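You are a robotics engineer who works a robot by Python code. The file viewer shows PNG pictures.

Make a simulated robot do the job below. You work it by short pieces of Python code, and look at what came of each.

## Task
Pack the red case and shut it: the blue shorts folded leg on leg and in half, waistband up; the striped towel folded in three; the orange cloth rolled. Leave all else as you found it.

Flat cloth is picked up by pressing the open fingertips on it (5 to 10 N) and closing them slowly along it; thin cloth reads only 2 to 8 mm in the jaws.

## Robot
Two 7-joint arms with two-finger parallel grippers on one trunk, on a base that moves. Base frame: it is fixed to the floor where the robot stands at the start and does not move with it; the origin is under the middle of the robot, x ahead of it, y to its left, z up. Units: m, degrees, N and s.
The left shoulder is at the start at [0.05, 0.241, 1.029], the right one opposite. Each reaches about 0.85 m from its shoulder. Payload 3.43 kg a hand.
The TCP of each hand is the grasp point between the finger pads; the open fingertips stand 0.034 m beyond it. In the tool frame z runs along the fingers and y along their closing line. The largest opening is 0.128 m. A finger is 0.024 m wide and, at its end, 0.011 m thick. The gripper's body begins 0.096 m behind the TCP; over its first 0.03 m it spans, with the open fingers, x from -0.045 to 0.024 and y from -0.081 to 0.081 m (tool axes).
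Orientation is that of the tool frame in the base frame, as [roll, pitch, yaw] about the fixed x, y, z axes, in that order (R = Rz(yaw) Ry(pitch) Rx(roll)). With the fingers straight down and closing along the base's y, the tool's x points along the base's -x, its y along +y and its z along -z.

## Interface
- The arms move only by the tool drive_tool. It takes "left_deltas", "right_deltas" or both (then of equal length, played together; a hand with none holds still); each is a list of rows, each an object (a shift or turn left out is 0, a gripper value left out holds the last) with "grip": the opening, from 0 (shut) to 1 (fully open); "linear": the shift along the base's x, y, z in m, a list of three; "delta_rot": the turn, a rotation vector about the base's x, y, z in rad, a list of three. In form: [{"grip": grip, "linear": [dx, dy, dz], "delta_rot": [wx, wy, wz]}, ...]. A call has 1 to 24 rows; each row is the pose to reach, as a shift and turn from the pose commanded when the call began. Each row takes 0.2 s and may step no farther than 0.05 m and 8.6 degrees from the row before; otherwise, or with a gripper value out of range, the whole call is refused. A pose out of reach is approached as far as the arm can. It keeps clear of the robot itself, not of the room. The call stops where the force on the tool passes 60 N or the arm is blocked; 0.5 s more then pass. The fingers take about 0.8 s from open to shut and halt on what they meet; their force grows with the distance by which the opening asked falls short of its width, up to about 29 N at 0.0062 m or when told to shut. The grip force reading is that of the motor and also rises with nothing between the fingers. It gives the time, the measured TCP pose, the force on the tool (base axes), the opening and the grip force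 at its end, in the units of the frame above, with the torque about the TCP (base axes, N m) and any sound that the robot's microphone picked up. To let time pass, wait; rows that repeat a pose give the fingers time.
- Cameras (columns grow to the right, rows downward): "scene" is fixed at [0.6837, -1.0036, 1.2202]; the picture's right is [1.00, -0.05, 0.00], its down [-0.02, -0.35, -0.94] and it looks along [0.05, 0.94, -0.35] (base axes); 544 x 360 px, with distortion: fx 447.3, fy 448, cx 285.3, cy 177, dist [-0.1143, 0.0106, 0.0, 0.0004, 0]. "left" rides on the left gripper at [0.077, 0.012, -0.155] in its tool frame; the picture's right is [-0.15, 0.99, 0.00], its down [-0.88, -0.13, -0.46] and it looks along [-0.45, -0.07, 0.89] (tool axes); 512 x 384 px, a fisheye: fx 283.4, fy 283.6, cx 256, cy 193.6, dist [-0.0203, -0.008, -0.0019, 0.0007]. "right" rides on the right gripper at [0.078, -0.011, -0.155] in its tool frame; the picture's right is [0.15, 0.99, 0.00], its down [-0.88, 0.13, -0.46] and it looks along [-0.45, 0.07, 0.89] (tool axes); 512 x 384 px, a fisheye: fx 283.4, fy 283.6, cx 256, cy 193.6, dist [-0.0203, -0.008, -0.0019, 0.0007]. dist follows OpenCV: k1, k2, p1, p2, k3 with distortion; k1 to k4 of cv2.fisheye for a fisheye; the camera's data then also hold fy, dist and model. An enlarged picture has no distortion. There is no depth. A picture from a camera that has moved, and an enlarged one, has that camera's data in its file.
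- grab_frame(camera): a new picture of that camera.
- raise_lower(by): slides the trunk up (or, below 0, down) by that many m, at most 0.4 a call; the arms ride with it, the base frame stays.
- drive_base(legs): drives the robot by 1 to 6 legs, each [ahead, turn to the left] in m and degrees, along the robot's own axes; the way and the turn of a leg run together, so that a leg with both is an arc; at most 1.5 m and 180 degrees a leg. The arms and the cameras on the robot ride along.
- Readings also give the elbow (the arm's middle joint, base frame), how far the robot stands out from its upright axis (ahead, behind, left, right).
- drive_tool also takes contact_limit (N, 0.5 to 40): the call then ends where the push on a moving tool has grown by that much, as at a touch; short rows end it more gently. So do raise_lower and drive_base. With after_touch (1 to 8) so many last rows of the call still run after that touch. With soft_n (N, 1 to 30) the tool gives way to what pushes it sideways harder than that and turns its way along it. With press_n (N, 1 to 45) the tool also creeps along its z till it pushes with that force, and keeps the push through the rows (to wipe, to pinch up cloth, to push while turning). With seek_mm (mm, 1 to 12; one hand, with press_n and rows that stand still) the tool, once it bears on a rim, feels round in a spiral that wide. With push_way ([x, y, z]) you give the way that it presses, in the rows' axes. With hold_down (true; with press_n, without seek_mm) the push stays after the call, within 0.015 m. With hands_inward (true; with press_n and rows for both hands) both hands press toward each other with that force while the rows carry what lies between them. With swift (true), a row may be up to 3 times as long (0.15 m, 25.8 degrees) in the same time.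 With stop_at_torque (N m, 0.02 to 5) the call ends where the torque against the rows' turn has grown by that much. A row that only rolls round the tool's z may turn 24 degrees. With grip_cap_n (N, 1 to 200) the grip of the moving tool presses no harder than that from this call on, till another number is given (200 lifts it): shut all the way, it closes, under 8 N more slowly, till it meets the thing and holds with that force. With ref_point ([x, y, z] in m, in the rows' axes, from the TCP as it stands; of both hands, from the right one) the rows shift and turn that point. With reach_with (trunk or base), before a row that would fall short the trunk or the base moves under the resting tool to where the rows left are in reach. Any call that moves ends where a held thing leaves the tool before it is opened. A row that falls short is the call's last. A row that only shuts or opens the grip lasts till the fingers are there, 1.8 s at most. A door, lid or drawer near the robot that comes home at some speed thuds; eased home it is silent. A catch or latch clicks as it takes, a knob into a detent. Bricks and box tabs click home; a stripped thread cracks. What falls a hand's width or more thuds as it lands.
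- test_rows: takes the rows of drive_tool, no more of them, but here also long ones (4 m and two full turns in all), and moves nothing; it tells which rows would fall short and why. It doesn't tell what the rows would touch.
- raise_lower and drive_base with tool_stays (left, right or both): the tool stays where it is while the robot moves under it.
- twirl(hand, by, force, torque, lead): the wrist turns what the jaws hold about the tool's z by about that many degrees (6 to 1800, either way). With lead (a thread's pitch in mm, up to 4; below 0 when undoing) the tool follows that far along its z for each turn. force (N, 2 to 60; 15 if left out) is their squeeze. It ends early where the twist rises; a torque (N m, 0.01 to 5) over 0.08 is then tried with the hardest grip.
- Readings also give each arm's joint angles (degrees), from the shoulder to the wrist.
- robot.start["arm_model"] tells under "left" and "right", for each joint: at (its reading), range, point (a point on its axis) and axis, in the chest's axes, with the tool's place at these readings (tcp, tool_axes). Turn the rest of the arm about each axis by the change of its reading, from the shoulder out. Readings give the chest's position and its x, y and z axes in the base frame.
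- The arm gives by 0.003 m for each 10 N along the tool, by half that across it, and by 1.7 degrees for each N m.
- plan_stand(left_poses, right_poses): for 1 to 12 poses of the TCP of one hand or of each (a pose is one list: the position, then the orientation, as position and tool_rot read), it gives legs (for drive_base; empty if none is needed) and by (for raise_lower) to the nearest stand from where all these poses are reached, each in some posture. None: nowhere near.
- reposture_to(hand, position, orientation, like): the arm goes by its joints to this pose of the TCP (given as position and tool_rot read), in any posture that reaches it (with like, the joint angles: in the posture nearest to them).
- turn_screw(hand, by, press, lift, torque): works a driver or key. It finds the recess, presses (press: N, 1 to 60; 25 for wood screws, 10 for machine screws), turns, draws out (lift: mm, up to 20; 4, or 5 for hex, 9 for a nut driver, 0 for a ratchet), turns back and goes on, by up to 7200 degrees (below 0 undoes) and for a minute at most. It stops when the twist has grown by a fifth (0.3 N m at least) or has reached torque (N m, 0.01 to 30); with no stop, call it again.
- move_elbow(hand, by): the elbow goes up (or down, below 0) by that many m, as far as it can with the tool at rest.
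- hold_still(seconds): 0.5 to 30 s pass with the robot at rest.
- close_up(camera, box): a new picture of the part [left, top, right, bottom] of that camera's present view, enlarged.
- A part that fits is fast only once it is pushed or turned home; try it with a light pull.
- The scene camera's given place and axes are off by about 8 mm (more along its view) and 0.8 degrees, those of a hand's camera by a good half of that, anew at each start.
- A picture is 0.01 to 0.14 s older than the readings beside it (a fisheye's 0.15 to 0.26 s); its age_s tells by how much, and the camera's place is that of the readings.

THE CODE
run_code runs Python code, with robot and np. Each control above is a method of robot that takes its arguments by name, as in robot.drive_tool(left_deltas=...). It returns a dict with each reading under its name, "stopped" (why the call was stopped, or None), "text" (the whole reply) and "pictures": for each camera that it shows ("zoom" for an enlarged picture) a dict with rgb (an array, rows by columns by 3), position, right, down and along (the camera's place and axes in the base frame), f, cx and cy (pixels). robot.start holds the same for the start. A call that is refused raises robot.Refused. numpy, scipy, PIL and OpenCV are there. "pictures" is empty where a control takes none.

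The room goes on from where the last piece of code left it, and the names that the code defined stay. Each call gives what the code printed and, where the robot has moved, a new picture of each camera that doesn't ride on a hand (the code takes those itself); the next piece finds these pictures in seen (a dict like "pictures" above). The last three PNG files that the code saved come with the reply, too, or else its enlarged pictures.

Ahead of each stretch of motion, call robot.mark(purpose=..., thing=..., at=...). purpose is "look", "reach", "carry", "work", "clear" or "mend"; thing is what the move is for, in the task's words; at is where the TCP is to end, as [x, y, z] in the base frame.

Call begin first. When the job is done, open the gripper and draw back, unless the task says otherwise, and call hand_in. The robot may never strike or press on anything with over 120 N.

Request:
begin()

```text
The code runs in /workdir/runs/start0.
time_s: 0.0
left_position: [0.4877, 0.0671, 0.9885]
left_tool_rot: [-180.0, 0.0, -179.9]
left_force: [0.0, 0.0, 0.0]
left_ft_torque: [0.0, 0.0, 0.0]
left_grip_width: 0.1279
left_gripper_force: 0.0
left_joint angles: [108.1, 16.1, -80.4, 74.4, -76.5, 108.3, -118.0]
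left_elbow: [0.337, 0.308, 1.126]
right_position: [0.3591, -0.2546, 0.9394]
right_tool_rot: [180.0, -0.1, -179.8]
right_force: [0.0, 0.0, 0.0]
right_ft_torque: [0.0, 0.0, 0.0]
right_grip_width: 0.1279
right_gripper_force: 0.0
right_joint angles: [91.4, 57.3, -61.5, 119.4, -73.6, 115.2, -114.2]
right_elbow: [0.232, -0.492, 1.043]
trunk travel left (down, up): [-0.2, 0.201]
robot x, y, heading: [-0.0003, -0.0022, -0.1]
stands out: [0.53, 0.28, 0.38, 0.56]
chest position: [-0.0, -0.0, 1.0287]
chest axes: [[1.0, 0.0, 0.0], [0.0, 1.0, 0.0], [0.0, 0.0, 1.0]]
at 0 s; pictures: scene
```

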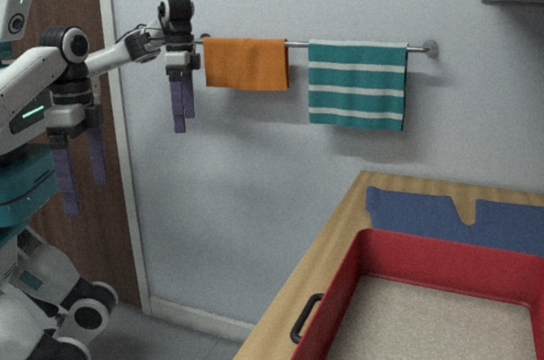

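```python
import numpy as np, cv2
from PIL import Image
print(robot.start.keys())
print(robot.start['text'])
print(robot.start['arm_model'])
for c in ['scene','left','right']:
    r=robot.grab_frame(camera=c)
    p=r['pictures'][c]
    print({k:v for k,v in p.items() if k!='rgb'})
    Image.fromarray(p['rgb']).resize((p['rgb'].shape[1]*2,p['rgb'].shape[0]*2),Image.LANCZOS).save(c+'.png')
```

```text
dict_keys(['stopped', 'text', 'time_s', 'left_position', 'left_tool_rot', 'left_force', 'left_ft_torque', 'left_grip_width', 'left_gripper_force', 'left_joint angles', 'left_elbow', 'right_position', 'right_tool_rot', 'right_force', 'right_ft_torque', 'right_grip_width', 'right_gripper_force', 'right_joint angles', 'right_elbow', 'trunk travel left (down, up)', 'robot x, y, heading', 'stands out', 'chest position', 'chest axes', 'pictures', 'arm_model'])
time_s: 0.0
left_position: [0.4877, 0.0671, 0.9885]
left_tool_rot: [-180.0, 0.0, -179.9]
left_force: [0.0, 0.0, 0.0]
left_ft_torque: [0.0, 0.0, 0.0]
left_grip_width: 0.1279
left_gripper_force: 0.0
left_joint angles: [108.1, 16.1, -80.4, 74.4, -76.5, 108.3, -118.0]
left_elbow: [0.337, 0.308, 1.126]
right_position: [0.3591, -0.2546, 0.9394]
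right_tool_rot: [180.0, -0.1, -179.8]
right_force: [0.0, 0.0, 0.0]
right_ft_torque: [0.0, 0.0, 0.0]
right_grip_width: 0.1279
right_gripper_force: 0.0
right_joint angles: [91.4, 57.3, -61.5, 119.4, -73.6, 115.2, -114.2]
right_elbow: [0.232, -0.492, 1.043]
trunk travel left (down, up): [-0.2, 0.201]
robot x, y, heading: [-0.0003, -0.0022, -0.1]
stands out: [0.53, 0.28, 0.38, 0.56]
chest position: [-0.0, -0.0, 1.0287]
chest axes: [[1.0, 0.0, 0.0], [0.0, 1.0, 0.0], [0.0, 0.0, 1.0]]
{'left': {'at': [108.05, 16.09, -80.43, 74.39, -76.48, 108.29, -117.97], 'range': [[-66.0, 170.0], [-23.0, 147.0], [-147.0, 147.0], [2.0, 144.0], [-164.0, 164.0], [-115.0, 115.0], [-172.0, 172.0]], 'point': [[0.05, 0.1767, 0.0], [0.05, 0.2411, 0.0], [0.135, 0.2669, 0.0277], [0.3374, 0.3081, 0.0971], [0.3967, 0.2381, 0.1317], [0.4878, 0.0672, 0.1958], [0.4878, 0.0672, 0.1408]], 'axis': [[0.0, -1.0, 0.0], [-0.3099, 0.0, 0.9508], [-0.9135, -0.2772, -0.2977], [0.3494, -0.1598, -0.9233], [-0.4465, 0.8379, -0.3139], [0.8826, 0.4701, -0.0005], [0.0004, 0.0003, 1.0]], 'slides': [False, False, False, False, False, False, False], 'tcp': [0.4877, 0.0671, -0.0402], 'tool_axes': [[-1.0, -0.0011, 0.0004], [-0.0011, 1.0, -0.0003], [-0.0004, -0.0003, -1.0]]}, 'right': {'at': [91.42, 57.29, -61.52, 119.36, -73.62, 115.18, -114.2], 'range': [[-66.0, 170.0], [-23.0, 147.0], [-147.0, 147.0], [2.0, 144.0], [-164.0, 164.0], [-115.0, 115.0], [-172.0, 172.0]], 'point': [[0.05, -0.1768, 0.0], [0.05, -0.2412, 0.0], [0.1002, -0.3194, 0.0012], [0.232, -0.4925, 0.0141], [0.284, -0.4231, 0.0599], [0.3593, -0.2545, 0.1466], [0.3593, -0.2545, 0.0916]], 'axis': [[0.0, -1.0, 0.0], [0.0248, 0.0, -0.9997], [0.5403, -0.8414, 0.0134], [-0.423, -0.2577, 0.8687], [0.3691, 0.8266, 0.4249], [-0.9133, 0.4074, 0.0009], [-0.001, -0.0002, -1.0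]], 'slides': [False, False, False, False, False, False, False], 'tcp': [0.3591, -0.2546, -0.0894], 'tool_axes': [[-1.0, -0.0028, 0.001], [-0.0028, 1.0, -0.0002], [-0.001, -0.0002, -1.0]]}}
{'position': array([ 0.6837, -1.0036,  1.2202]), 'right': array([ 0.9988, -0.0497,  0.    ]), 'down': array([-0.0172, -0.3459, -0.9381]), 'along': array([ 0.0466,  0.9369, -0.3464]), 'f': 447.3, 'cx': 285.3, 'cy': 177.0, 'fy': 448.0, 'dist': array([-0.1143,  0.0106,  0.    ,  0.0004,  0.    ]), 'model': 'radial', 'age_s': 0.1}
{'position': array([0.4105, 0.0777, 1.1426]), 'right': array([ 1.449e-01,  9.895e-01, -9.000e-04]), 'down': array([ 0.8804, -0.1286,  0.4566]), 'along': array([ 0.4516, -0.067 , -0.8897]), 'f': 283.4, 'cx': 256.0, 'cy': 193.6, 'fy': 283.6, 'dist': array([-0.0203, -0.008 , -0.0019,  0.0007]), 'model': 'fisheye', 'age_s': 0.174}
{'position': array([ 0.2807, -0.2649,  1.0944]), 'right': array([-0.1495,  0.9888, -0.001 ]), 'down': array([0.88  , 0.1335, 0.4558]), 'along': array([ 0.4508,  0.0673, -0.8901]), 'f': 283.4, 'cx': 256.0, 'cy': 193.6, 'fy': 283.6, 'dist': array([-0.0203, -0.008 , -0.0019,  0.0007]), 'model': 'fisheye', 'age_s': 0.171}
at 0 s; pictures: scene.png, left.png, right.png
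```

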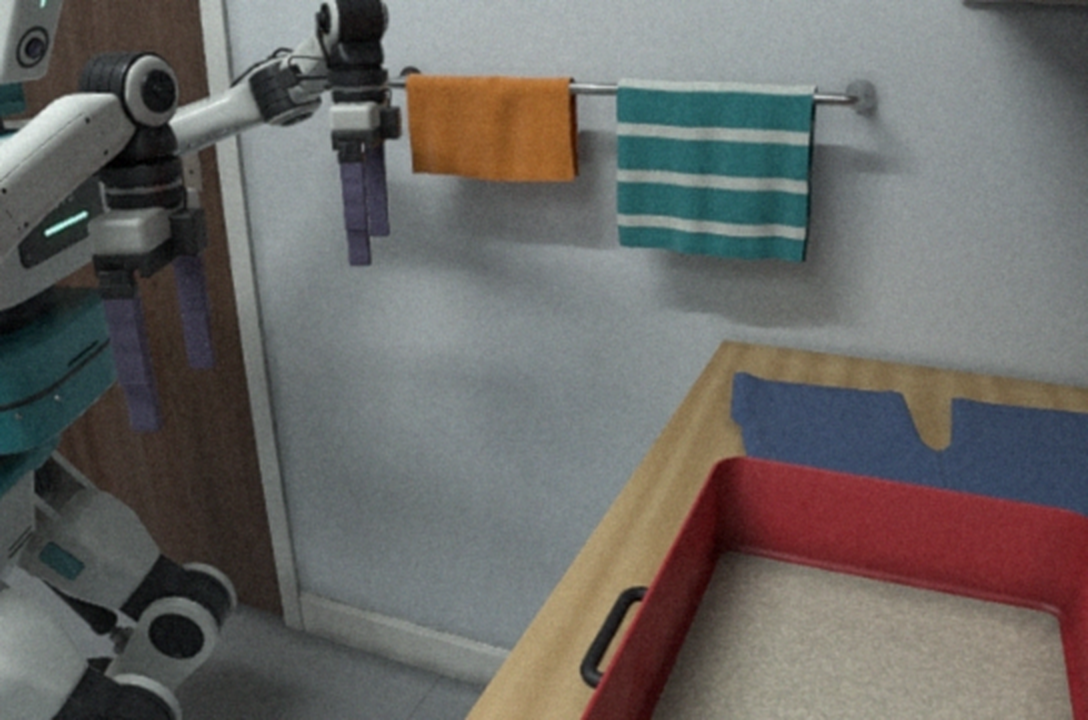

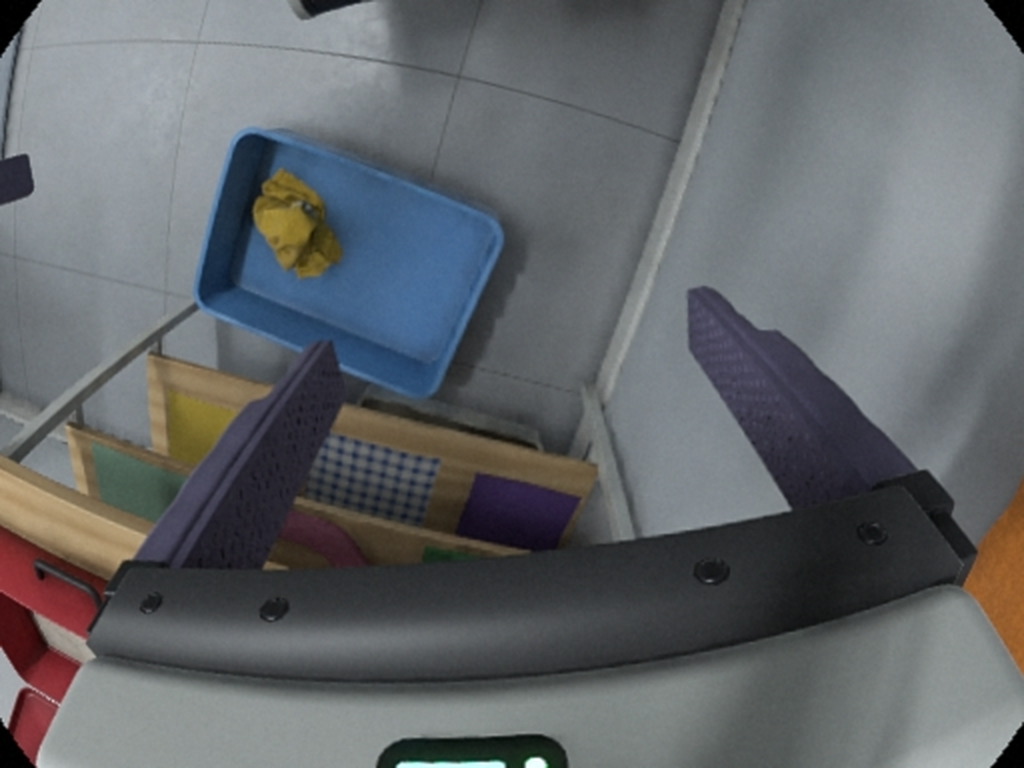

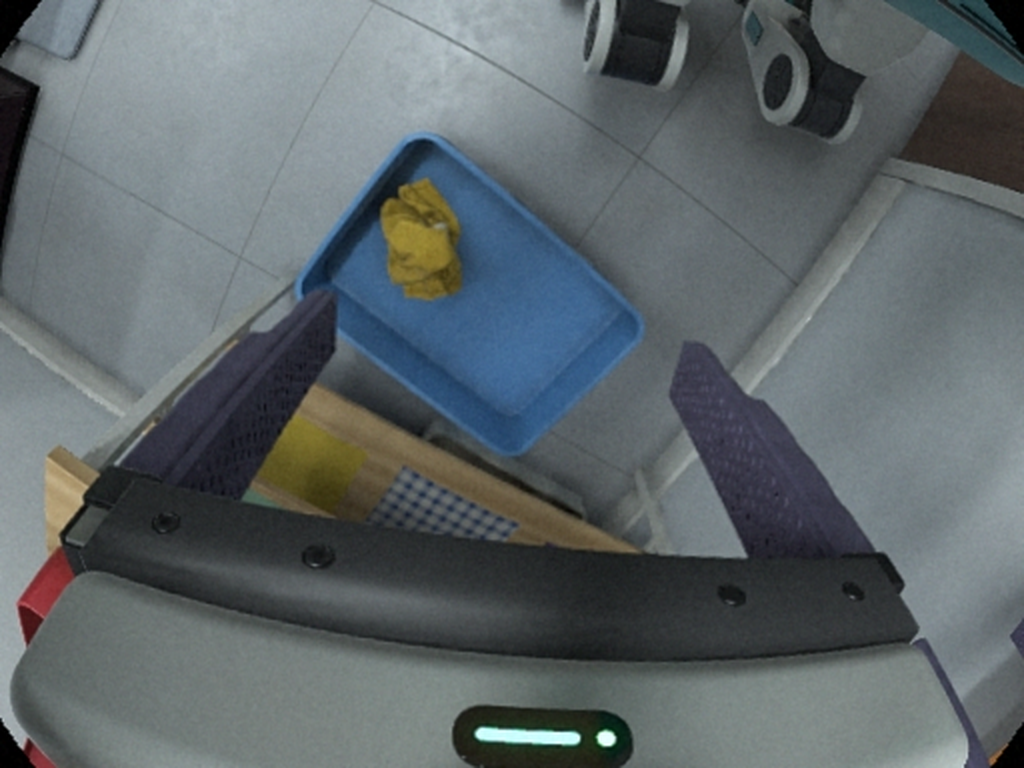

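```python
import numpy as np, cv2
from scipy.spatial.transform import Rotation as Rot
np.set_printoptions(precision=4,suppress=True)
def K_of(p): return np.array([[p['f'],0,p['cx']],[0,p.get('fy',p['f']),p['cy']],[0,0,1.]])
def Rc(p): return np.array([p['right'],p['down'],p['along']]).T
def rays(p,uv):
    uv=np.array(uv,float).reshape(-1,1,2)
    m=p.get('model',None)
    if m=='fisheye':
        k=np.array(p['dist']); xd=(uv[:,0,0]-p['cx'])/p['f']; yd=(uv[:,0,1]-p['cy'])/p['fy']
        td=np.hypot(xd,yd); t=td.copy()
        for i in range(30):
            f=t*(1+k[0]*t**2+k[1]*t**4+k[2]*t**6+k[3]*t**8)-td
            t-=f/(1+3*k[0]*t**2+5*k[1]*t**4+7*k[2]*t**6+9*k[3]*t**8)
        s=np.sin(t)/np.maximum(td,1e-9)
        d=np.c_[xd*s,yd*s,np.cos(t)]
    else:
        dist=p.get('dist',None)
        if dist is None: dist=np.zeros(5)
        n=cv2.undistortPointsIter(uv,K_of(p),np.array(dist,float),None,None,(3,50,1e-9)).reshape(-1,2)
        d=np.c_[n,np.ones(len(n))]
    d=d@Rc(p).T
    return d/np.linalg.norm(d,axis=1)[:,None]
def onz(p,uv,z):
    d=rays(p,uv); o=np.array(p['position']); return o+d*((z-o[2])/d[:,2])[:,None]
def onplane(p,uv,pt,n):
    d=rays(p,uv); o=np.array(p['position']); n=np.array(n,float)
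    return o+d*(((np.array(pt)-o)@n)/(d@n))[:,None]
def proj(p,P):
    P=np.array(P,float).reshape(-1,3); c=(P-p['position'])@Rc(p)
    if p.get('model',None)=='fisheye':
        k=p['dist']; r=np.hypot(c[:,0],c[:,1]); t=np.arctan2(r,c[:,2])
        td=t*(1+k[0]*t**2+k[1]*t**4+k[2]*t**6+k[3]*t**8); s=td/np.maximum(r,1e-9)
        return np.c_[p['cx']+p['f']*c[:,0]*s,p['cy']+p['fy']*c[:,1]*s]
    dist=p.get('dist',None)
    if dist is None: dist=np.zeros(5)
    return cv2.projectPoints(c,np.zeros(3),np.zeros(3),K_of(p),np.array(dist,float))[0].reshape(-1,2)
def tri(*obs):
    A=np.zeros((3,3)); b=np.zeros(3); L=[]
    for p,uv in obs:
        d=rays(p,[uv])[0]; o=np.array(p['position']); M=np.eye(3)-np.outer(d,d); A+=M; b+=M@o; L.append((o,M))
    X=np.linalg.solve(A,b)
    return X,[round(float(np.linalg.norm(M@(X-o))),4) for o,M in L]
def grab(c): return robot.grab_frame(camera=c)['pictures'][c]
def save(p,name,s=2):
    im=p['rgb'] if isinstance(p,dict) else p
    Image.fromarray(im).resize((int(im.shape[1]*s),int(im.shape[0]*s)),Image.LANCZOS).save(name)
def zoom(c,box):
    r=robot.close_up(camera=c,box=list(box)); return r['pictures']['zoom']
S0=grab('scene');L0=grab('left');R0=grab('right')
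print('floor wall left cam',onz(L0,[(361,3),(347,40),(325,125),(299,192)],0))
print('floor wall scene',onz(S0,[(150,314),(240,340)],0))
print('floor wall right cam',onz(R0,[(445,84),(360,195)],0))
print('basket',tri((L0,(122,65)),(R0,(212,67))),tri((L0,(251,116)),(R0,(321,163))),tri((L0,(213,199)),(R0,(256,228))),tri((L0,(98,148)),(R0,(148,143))))
z=zoom('scene',[340,140,544,290]); print({k:v for k,v in z.items() if k!='rgb'},z['rgb'].shape); save(z,'z1.png',1.5)
z=zoom('scene',[180,0,460,170]); save(z,'z2.png',1.5)
z=zoom('scene',[250,200,544,360]); save(z,'z3.png',1.5)
```

```text
floor wall left cam [[0.1959 0.5369 0.    ]
 [0.3594 0.4525 0.    ]
 [0.713  0.3244 0.    ]
 [1.0107 0.1867 0.    ]]
floor wall scene [[ 0.173   0.6065 -0.    ]
 [ 0.5734  0.4286  0.    ]]
floor wall right cam [[0.166  0.5691 0.    ]
 [0.7708 0.2887 0.    ]]
basket (array([ 0.3206, -0.4031,  0.1587]), [0.0011, 0.0011]) (array([0.6114, 0.0292, 0.1212]), [0.0012, 0.0012]) (array([ 0.9123, -0.1706,  0.151 ]), [0.0006, 0.0006]) (array([ 0.6156, -0.6167,  0.14  ]), [0.0013, 0.0013])
{'position': array([ 0.6837, -1.0036,  1.2202]), 'right': array([ 0.9988, -0.0497,  0.    ]), 'down': array([-0.0172, -0.3459, -0.9381]), 'along': array([ 0.0466,  0.9369, -0.3464]), 'f': 1021.4, 'cx': -100.7, 'cy': 87.8, 'age_s': 0.1} (358, 544, 3)
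at 0 s; pictures: z1.png, z2.png, z3.png
```

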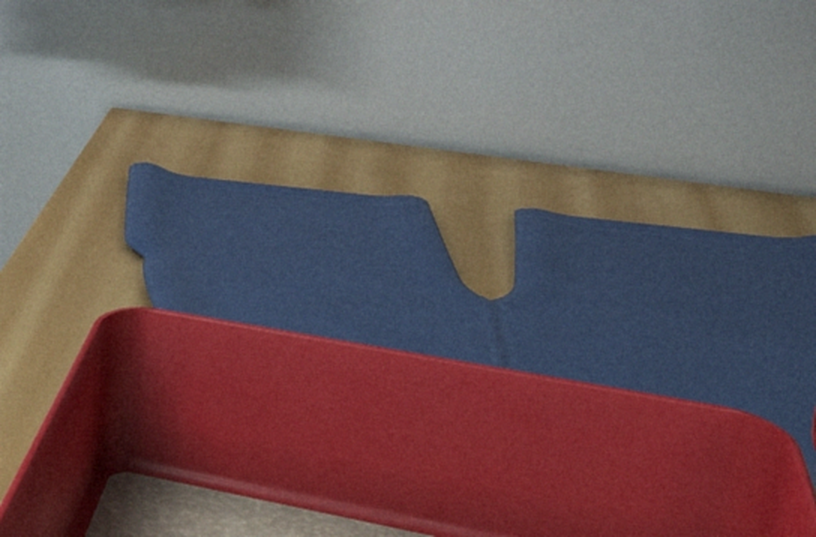

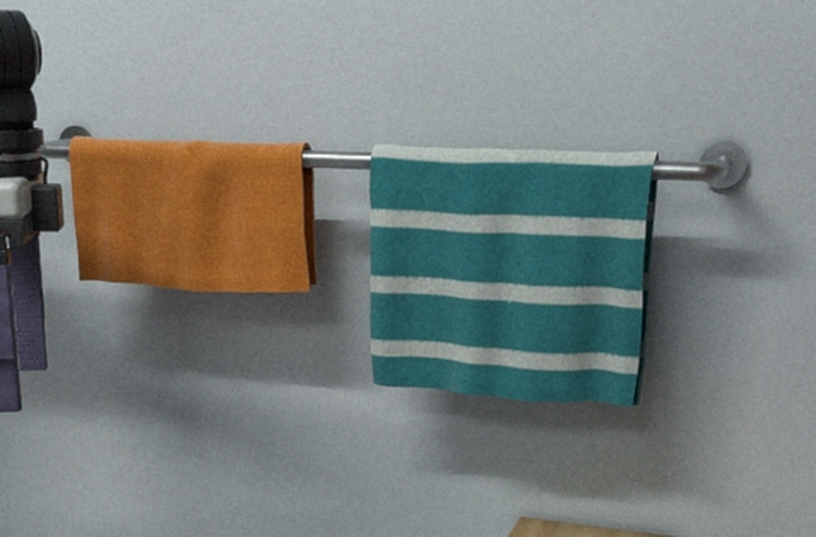

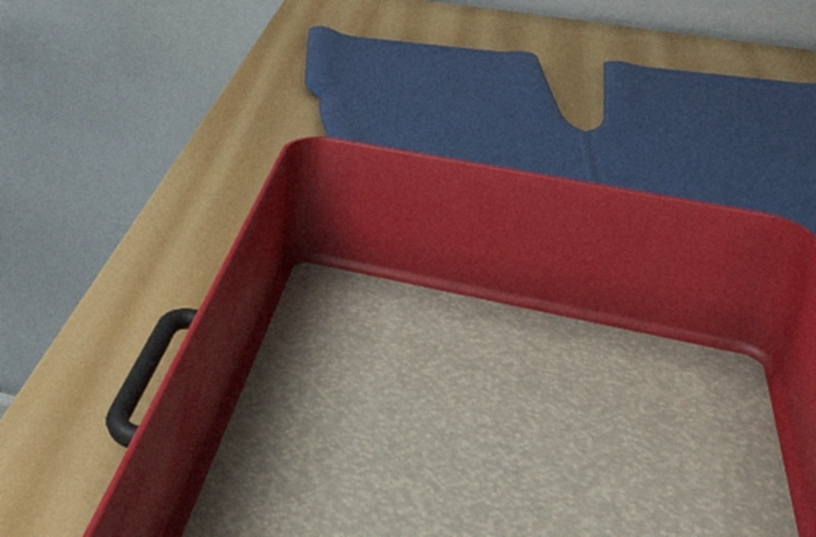

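```python
zl=zoom('left',[0,200,140,384]); save(zl,'z1.png',2)
zr=zoom('right',[0,200,140,384]); save(zr,'z2.png',2)
zs=zoom('scene',[230,270,350,360]); save(zs,'z3.png',1.5)
print(zl['rgb'].shape, zr['rgb'].shape, zs['rgb'].shape)
for z in (0.7,0.75,0.8,0.85):
    print(z,onz(S0,[(362,171),(235,358),(543,193)],z), onz(L0,[(0,230),(65,261)],z), onz(R0,[(28,224),(50,235)],z))
```

```text
(512, 512, 3) (512, 512, 3) (358, 544, 3)
0.7 [[ 1.0244  0.4504  0.7   ]
 [ 0.6303 -0.4362  0.7   ]
 [ 1.5635  0.2165  0.7   ]] [[ 0.6452 -0.7068  0.7   ]
 [ 0.7563 -0.4678  0.7   ]] [[ 0.634  -0.7331  0.7   ]
 [ 0.6481 -0.6642  0.7   ]]
0.75 [[ 0.9917  0.3107  0.75  ]
 [ 0.6354 -0.4908  0.75  ]
 [ 1.4789  0.0992  0.75  ]] [[ 0.6187 -0.6182  0.75  ]
 [ 0.7173 -0.4061  0.75  ]] [[ 0.5893 -0.6738  0.75  ]
 [ 0.6015 -0.6136  0.75  ]]
0.8 [[ 0.9589  0.1709  0.8   ]
 [ 0.6406 -0.5453  0.8   ]
 [ 1.3944 -0.0181  0.8   ]] [[ 0.5922 -0.5296  0.8   ]
 [ 0.6782 -0.3445  0.8   ]] [[ 0.5445 -0.6144  0.8   ]
 [ 0.5549 -0.5629  0.8   ]]
0.85 [[ 0.9262  0.0312  0.85  ]
 [ 0.6457 -0.5998  0.85  ]
 [ 1.3098 -0.1353  0.85  ]] [[ 0.5657 -0.441   0.85  ]
 [ 0.6391 -0.2829  0.85  ]] [[ 0.4997 -0.5551  0.85  ]
 [ 0.5084 -0.5123  0.85  ]]
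at 0 s; pictures: z1.png, z2.png, z3.png
```

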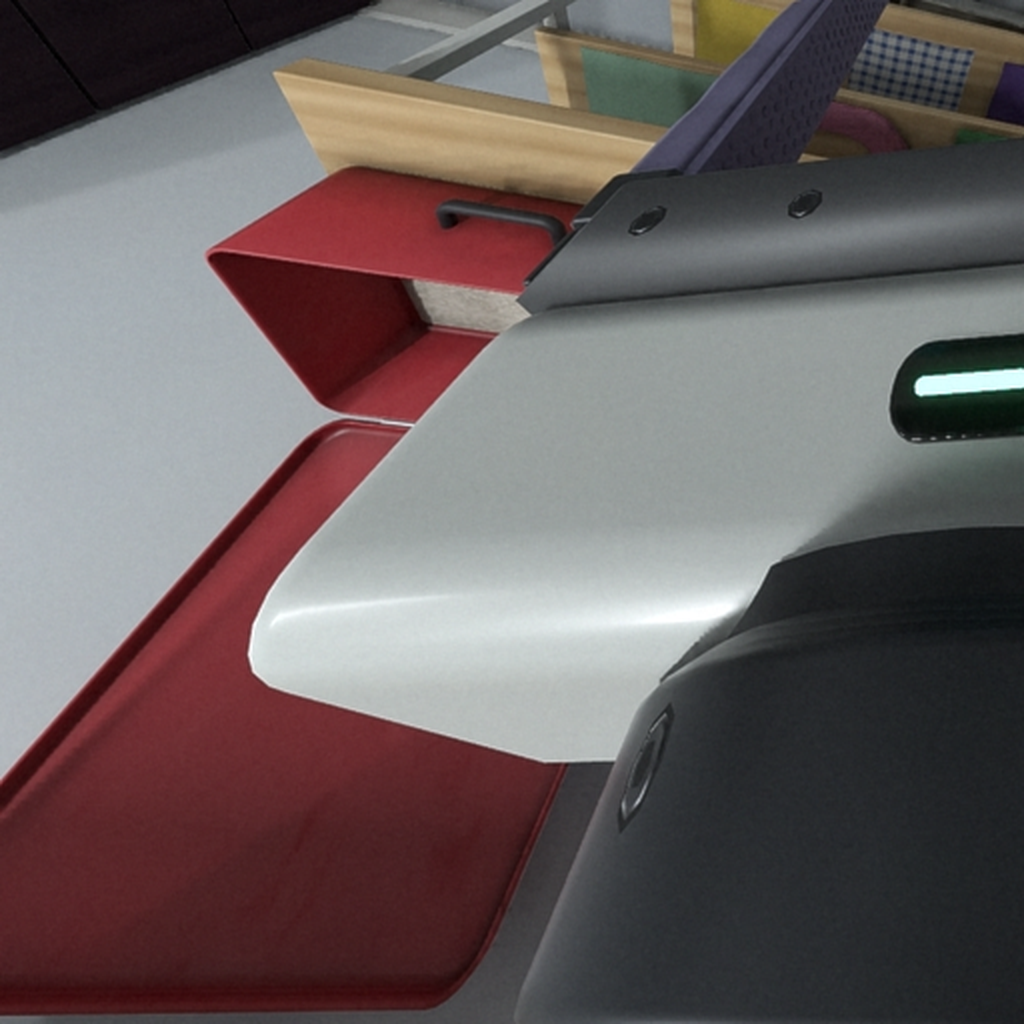

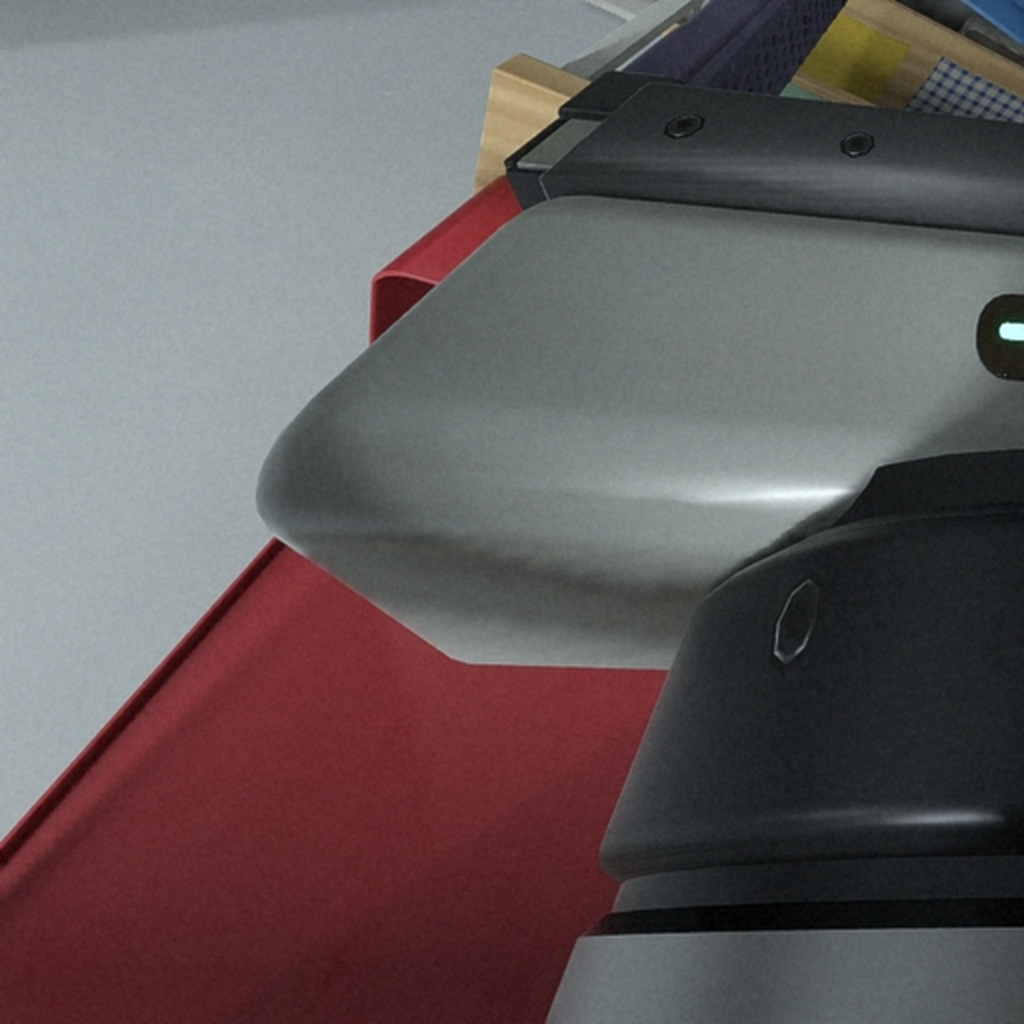

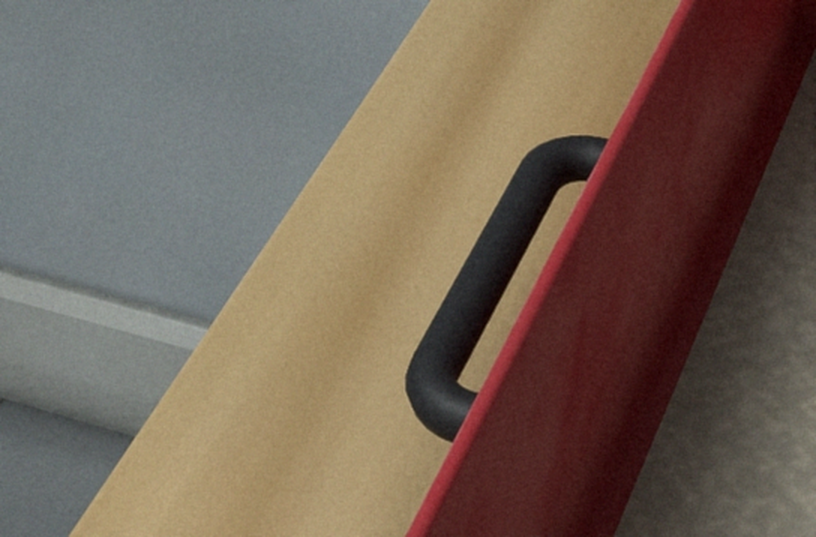

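```python
print('table corner',tri((zl,(137,36.5)),(zr,(247,34))))
print('case corner',tri((zl,(104,127.5)),(zr,(186.5,138.5))))
print('handle',tri((zl,(222,104)),(zs,(283,257))))
for z in (0.74,0.75,0.76,0.77):
    print(z,onz(S0,[(362,171),(235,358),(543,193)],z).round(3).tolist(), onz(zl,[(137,36.5),(320,75)],z).round(3).tolist(), onz(zr,[(247,34)],z).round(3).tolist())
zl2=zoom('left',[400,200,512,384]); save(zl2,'z1.png',2)
zr2=zoom('right',[400,200,512,384]); save(zr2,'z2.png',2)
zl3=zoom('left',[0,100,300,300]); save(zl3,'z3.png',2)
```

```text
table corner (array([ 0.5797, -0.6629,  0.7782]), [0.0016, 0.0016])
case corner (array([ 0.7015, -0.6951,  0.8748]), [0.0003, 0.0003])
handle (array([ 0.7187, -0.5369,  0.8291]), [0.0022, 0.0022])
0.74 [[0.998, 0.339, 0.74], [0.634, -0.48, 0.74], [1.496, 0.123, 0.74]] [[0.599, -0.744, 0.74], [0.754, -0.426, 0.74]] [[0.614, -0.709, 0.74]]
0.75 [[0.992, 0.311, 0.75], [0.635, -0.491, 0.75], [1.479, 0.099, 0.75]] [[0.594, -0.724, 0.75], [0.746, -0.413, 0.75]] [[0.604, -0.696, 0.75]]
0.76 [[0.985, 0.283, 0.76], [0.636, -0.502, 0.76], [1.462, 0.076, 0.76]] [[0.59, -0.703, 0.76], [0.737, -0.401, 0.76]] [[0.595, -0.684, 0.76]]
0.77 [[0.979, 0.255, 0.77], [0.638, -0.513, 0.77], [1.445, 0.052, 0.77]] [[0.585, -0.683, 0.77], [0.729, -0.388, 0.77]] [[0.585, -0.671, 0.77]]
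at 0 s; pictures: z1.png, z2.png, z3.png
```

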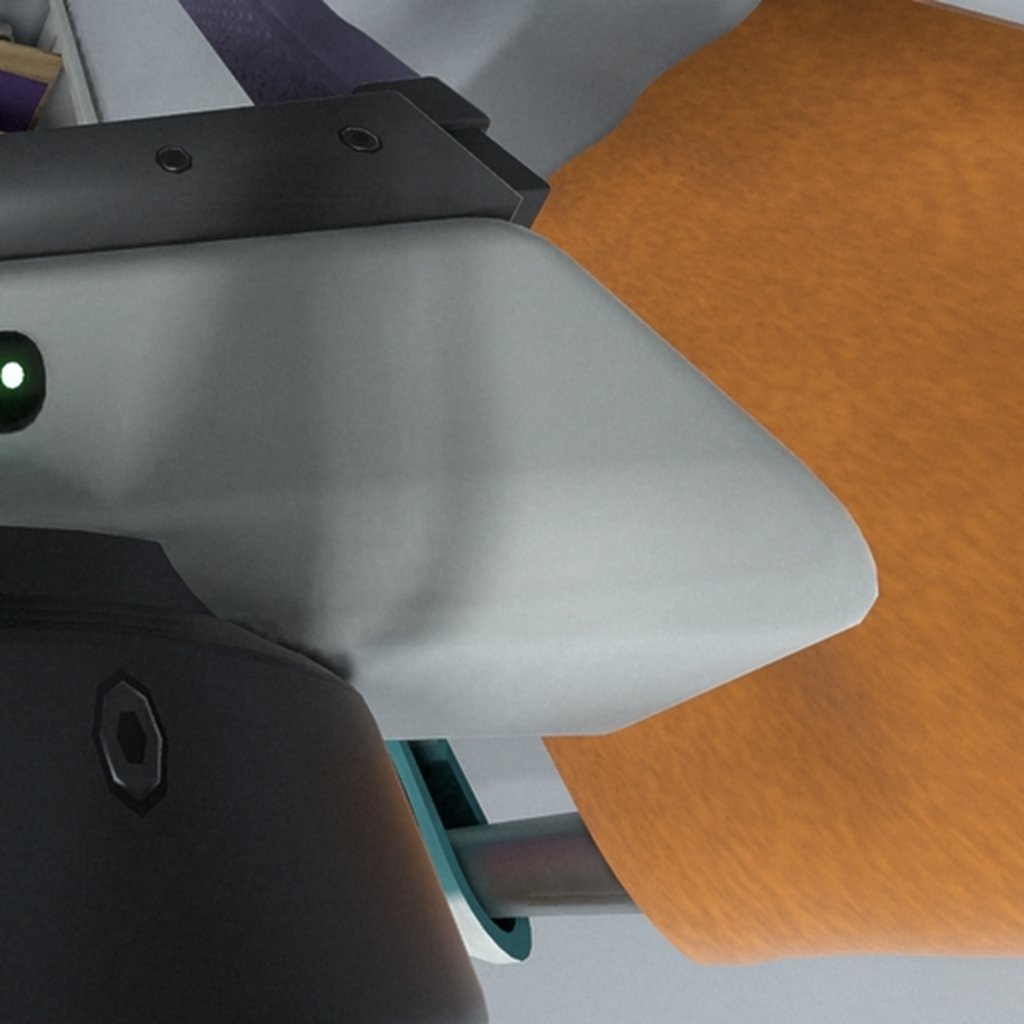

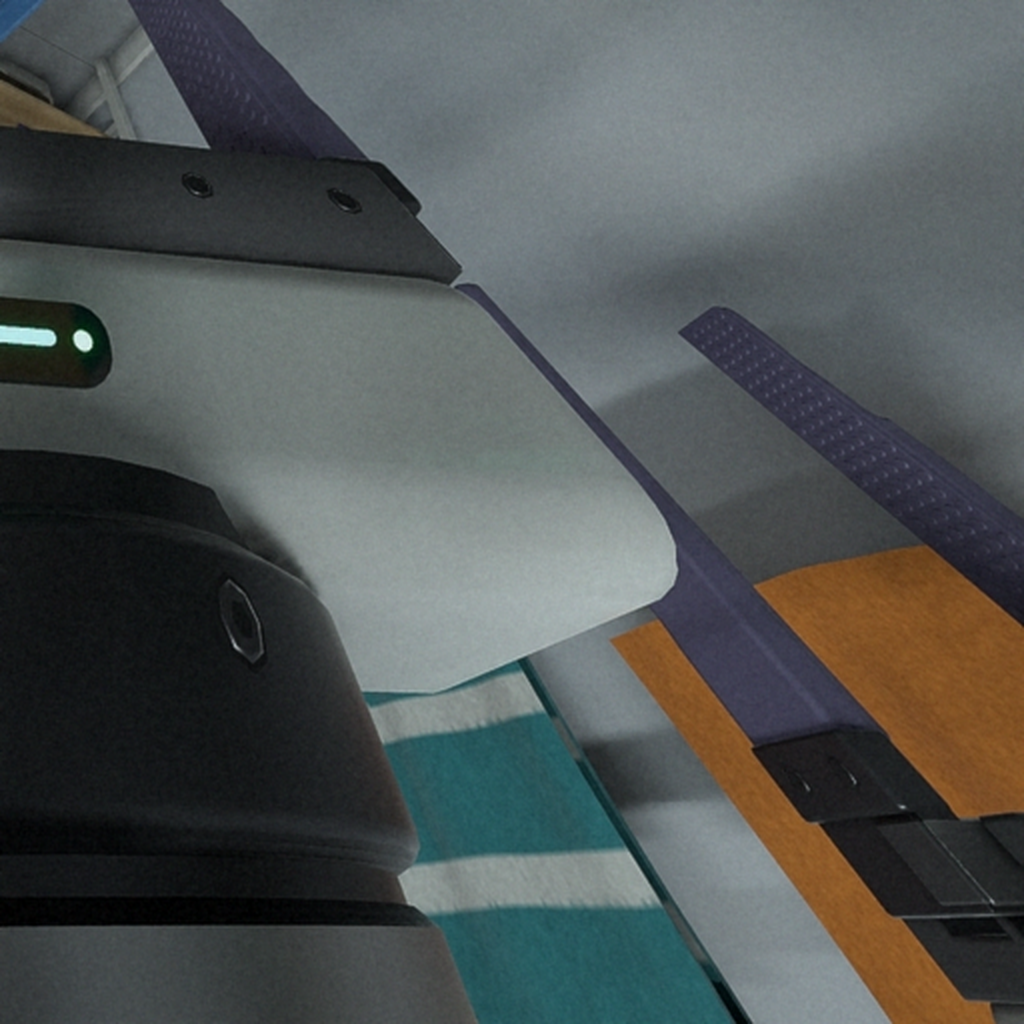

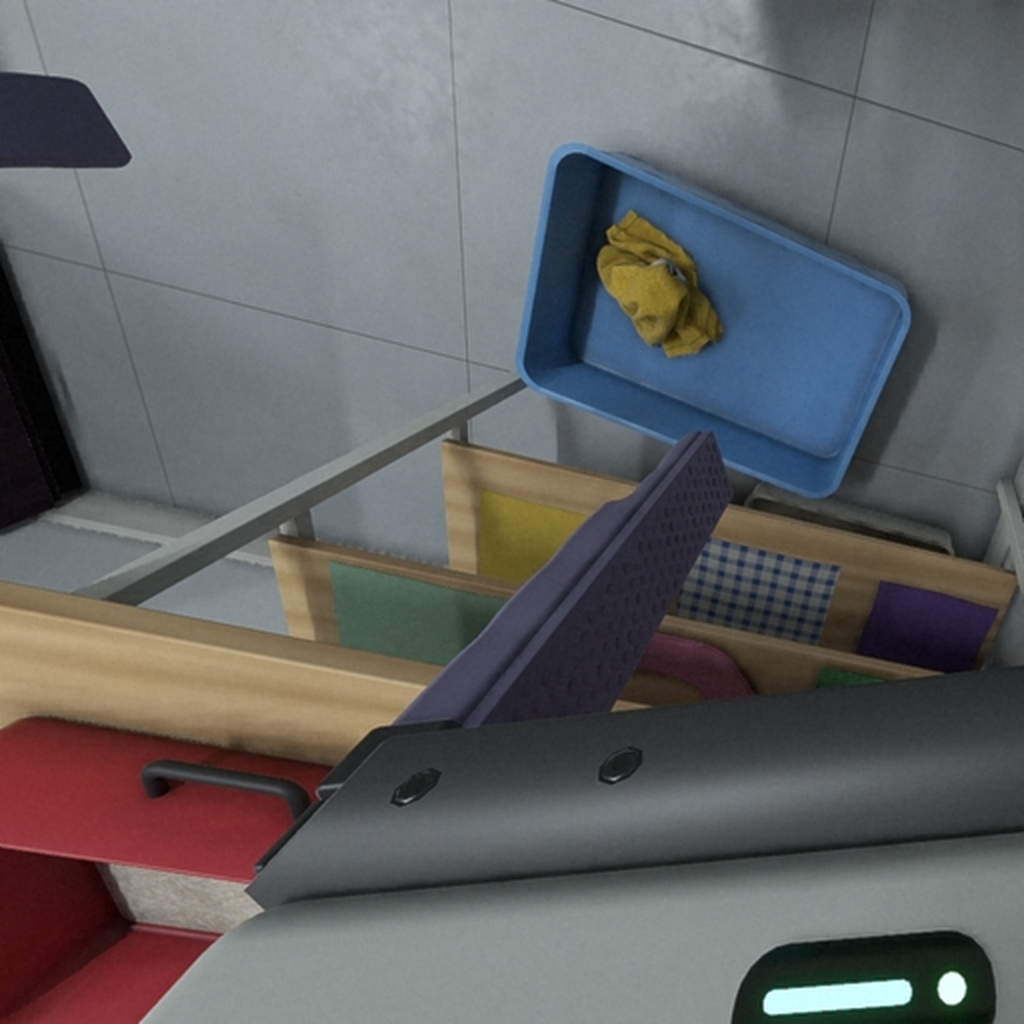

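```python
z1=zoom('right',[200,0,512,150]); save(z1,'z1.png',2)
z2=zoom('left',[60,0,400,150]); save(z2,'z2.png',2)
z3=zoom('scene',[0,150,240,360]); save(z3,'z3.png',2)
TH=np.radians(-25)
def room(P,th=None):
    th=TH if th is None else th
    P=np.array(P,float).reshape(-1,3); c,s=np.cos(th),np.sin(th)
    return np.c_[P[:,0]*c+P[:,1]*s,-P[:,0]*s+P[:,1]*c,P[:,2]]
# floor tile lines
a=onz(zl3,np.array([(553,0),(857,97),(1023,152)])/2,0); print(a, np.degrees(np.arctan2(*(a[2]-a[0])[1::-1])))
a=onz(zl3,np.array([(449,0),(468,360)])/2,0); print(a, np.degrees(np.arctan2(*(a[1]-a[0])[1::-1])))
a=onz(zl3,np.array([(5,245),(468,360),(1000,490)])/2,0); print(a, np.degrees(np.arctan2(*(a[2]-a[0])[1::-1])))
print('basket rim',room(onz(zl3,np.array([(560,146),(908,298),(828,495),(518,370)])/2,0.14)))
print('wheels',onz(R0,[(317,25),(405,50)],0.08),onz(S0,[(90,315),(70,355)],0.08))
```

```text
[[ 0.1227 -0.4247  0.    ]
 [ 0.3065 -0.007   0.    ]
 [ 0.4194  0.2427  0.    ]] 66.03481813024943
[[ 0.1006 -0.5756  0.    ]
 [ 0.6115 -0.8012  0.    ]] -23.822246177824294
[[ 0.3076 -1.4916  0.    ]
 [ 0.6115 -0.8012  0.    ]
 [ 1.0261  0.1525  0.    ]] 66.39444524284782
basket rim [[ 0.4648 -0.2478  0.14  ]
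 [ 0.5245  0.2789  0.14  ]
 [ 0.9     0.237   0.14  ]
 [ 0.819  -0.3023  0.14  ]]
wheels [[ 0.1119 -0.0769  0.08  ]
 [ 0.1043  0.2797  0.08  ]] [[-0.0415  0.4958  0.08  ]
 [-0.0358  0.2602  0.08  ]]
at 0 s; pictures: z1.png, z2.png, z3.png
```

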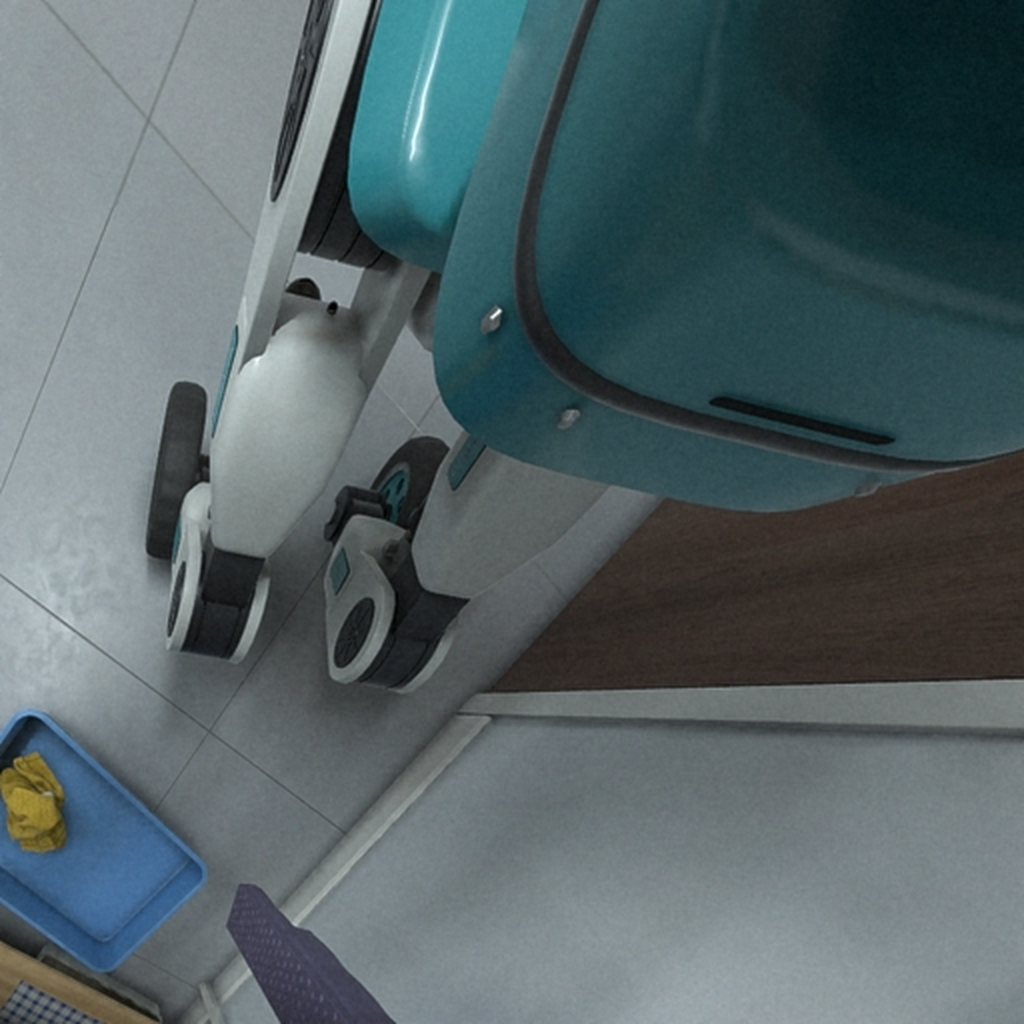

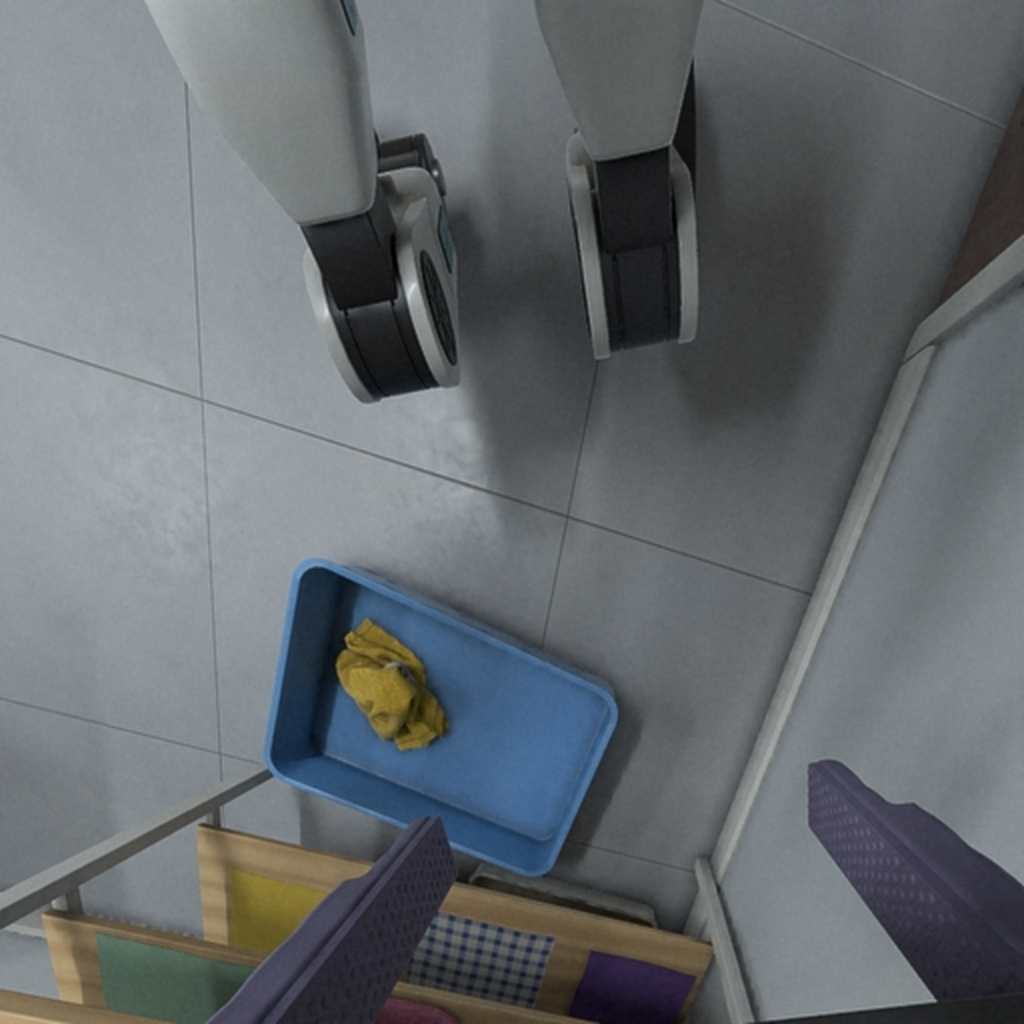

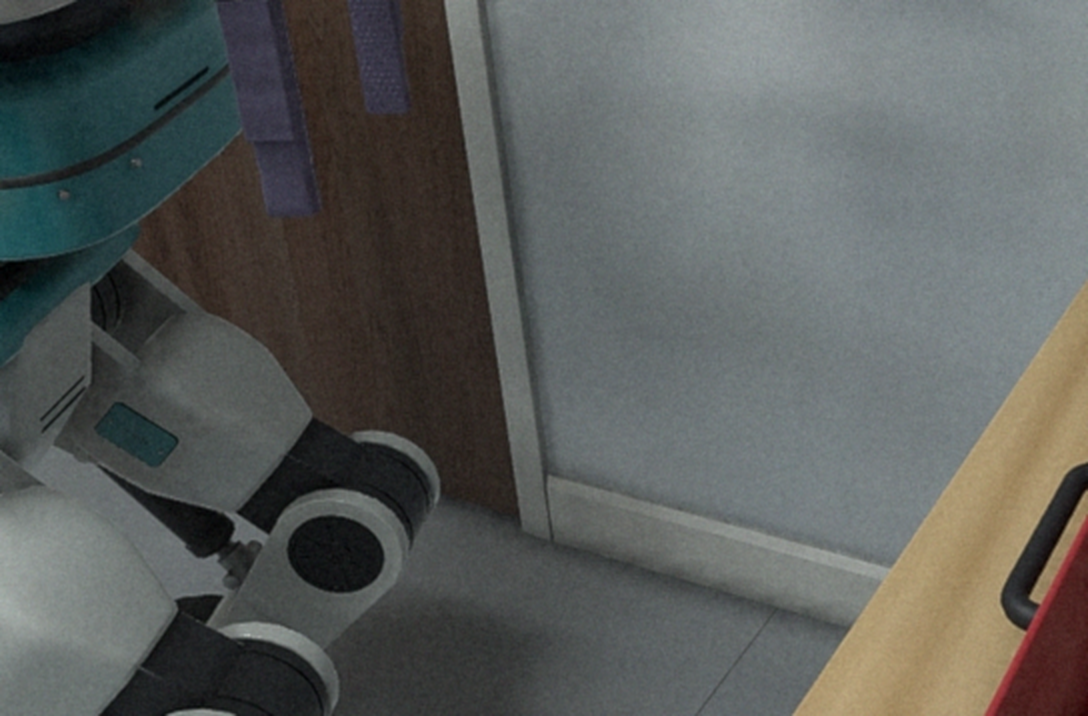

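```python
TH=np.radians(-23.8)
def base(P,th=None):
    th=TH if th is None else th
    return room(P,-th)
print('knee R',tri((z1,(208/2,660/2)),(z2,(410/2,398/2))))
print('knee L',tri((z1,(385/2,688/2)),(z2,(645/2,350/2))))
print('wheel R front/back',onz(z1,np.array([(160,558),(188,382)])/2,0.1))
ZT=0.77
print('table scene',room(onz(S0,[(362,171),(235,358),(543,193)],ZT)))
print('table left',room(onz(zl,[(137,36.5),(320,75)],ZT)))
print('shorts',room(onz(S0,[(368,187),(366,210),(372,227),(450,196),(469,225),(477,199),(543,206)],ZT)))
print('case rim',room(onz(S0,[(362,229),(292,358),(530,254)],0.875)))
print('case floor',room(onz(S0,[(361,277),(530,307)],0.78)))
print('case left',room(onz(zl,np.array([(208,255),(520,293),(330,410)])/2,0.875)))
print('wall',room(onz(z2,np.array([(905,365),(810,595),(712,870)])/2,0)),room(onz(z3,np.array([(550,540),(850,628)])/2,0)))
print('basket rim',room(onz(z2,np.array([(300,560),(620,700),(548,878),(264,772)])/2,0.14)))
print('table legs',room(onz(z2,np.array([(703,860),(275,772)])/2,0.0)))
# rail
X,e=tri((zl2,(581/2,860/2)),(S0,(286,44))); print('rail',room(X),e)
X,e=tri((zr2,(611/2,639/2)),(S0,(288,90))); print('orange low right',room(X),e)
X,e=tri((zr2,(927/2,546/2)),(S0,(206,86))); print('orange low left',room(X),e)
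# robot's finger tips in scene picture
for P,o in (([0.4877,0.0671,0.9885],1),([0.3591,-0.2546,0.9394],1)):
    print(proj(S0,[np.array(P)+[0,s*0.0695,-0.034] for s in(-1,1)]))
z4=zoom('scene',[30,60,210,230]); save(z4,'z1.png',2)
```

```text
knee R (array([ 0.2095, -0.1264,  0.3799]), [0.0008, 0.0008])
knee L (array([0.2097, 0.1266, 0.4   ]), [0.0035, 0.0035])
wheel R front/back [[ 0.0388 -0.1994  0.1   ]
 [-0.1827 -0.2011  0.1   ]]
table scene [[ 0.7926  0.628   0.77  ]
 [ 0.7901 -0.2117  0.77  ]
 [ 1.3011  0.631   0.77  ]]
table left [[ 0.8107 -0.3887  0.77  ]
 [ 0.8233 -0.061   0.77  ]]
shorts [[0.8353 0.5035 0.77  ]
 [0.8605 0.3504 0.77  ]
 [0.8915 0.2641 0.77  ]
 [1.0529 0.5167 0.77  ]
 [1.1004 0.3508 0.77  ]
 [1.1218 0.5206 0.77  ]
 [1.2867 0.5322 0.77  ]]
case rim [[ 0.9093  0.0392  0.875 ]
 [ 0.9033 -0.2899  0.875 ]
 [ 1.177   0.0436  0.875 ]]
case floor [[0.9137 0.0398 0.78  ]
 [1.196  0.0424 0.78  ]]
case left [[ 0.9213 -0.3519  0.875 ]
 [ 0.9086 -0.1007  0.875 ]
 [ 1.2074 -0.353   0.875 ]]
wall [[-0.0546  0.5791  0.    ]
 [ 0.2855  0.5692  0.    ]
 [ 0.8707  0.5862  0.    ]] [[-0.0754  0.6179  0.    ]
 [ 0.3721  0.61    0.    ]]
basket rim [[ 0.4601 -0.2618  0.14  ]
 [ 0.5332  0.2776  0.14  ]
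 [ 0.9123  0.2294  0.14  ]
 [ 0.834  -0.3217  0.14  ]]
table legs [[ 0.852   0.558   0.    ]
 [ 0.8962 -0.3774  0.    ]]
rail [[0.5953 0.4993 1.1382]] [0.0057, 0.0057]
orange low right [[0.5943 0.5176 1.0113]] [0.0074, 0.0074]
orange low left [[0.4085 0.3918 1.0274]] [0.011, 0.011]
[[178.5705 136.2044]
 [187.9469 122.2328]]
[[ 72.3202 216.2514]
 [ 99.6204 186.0622]]
at 0 s; pictures: z1.png
```

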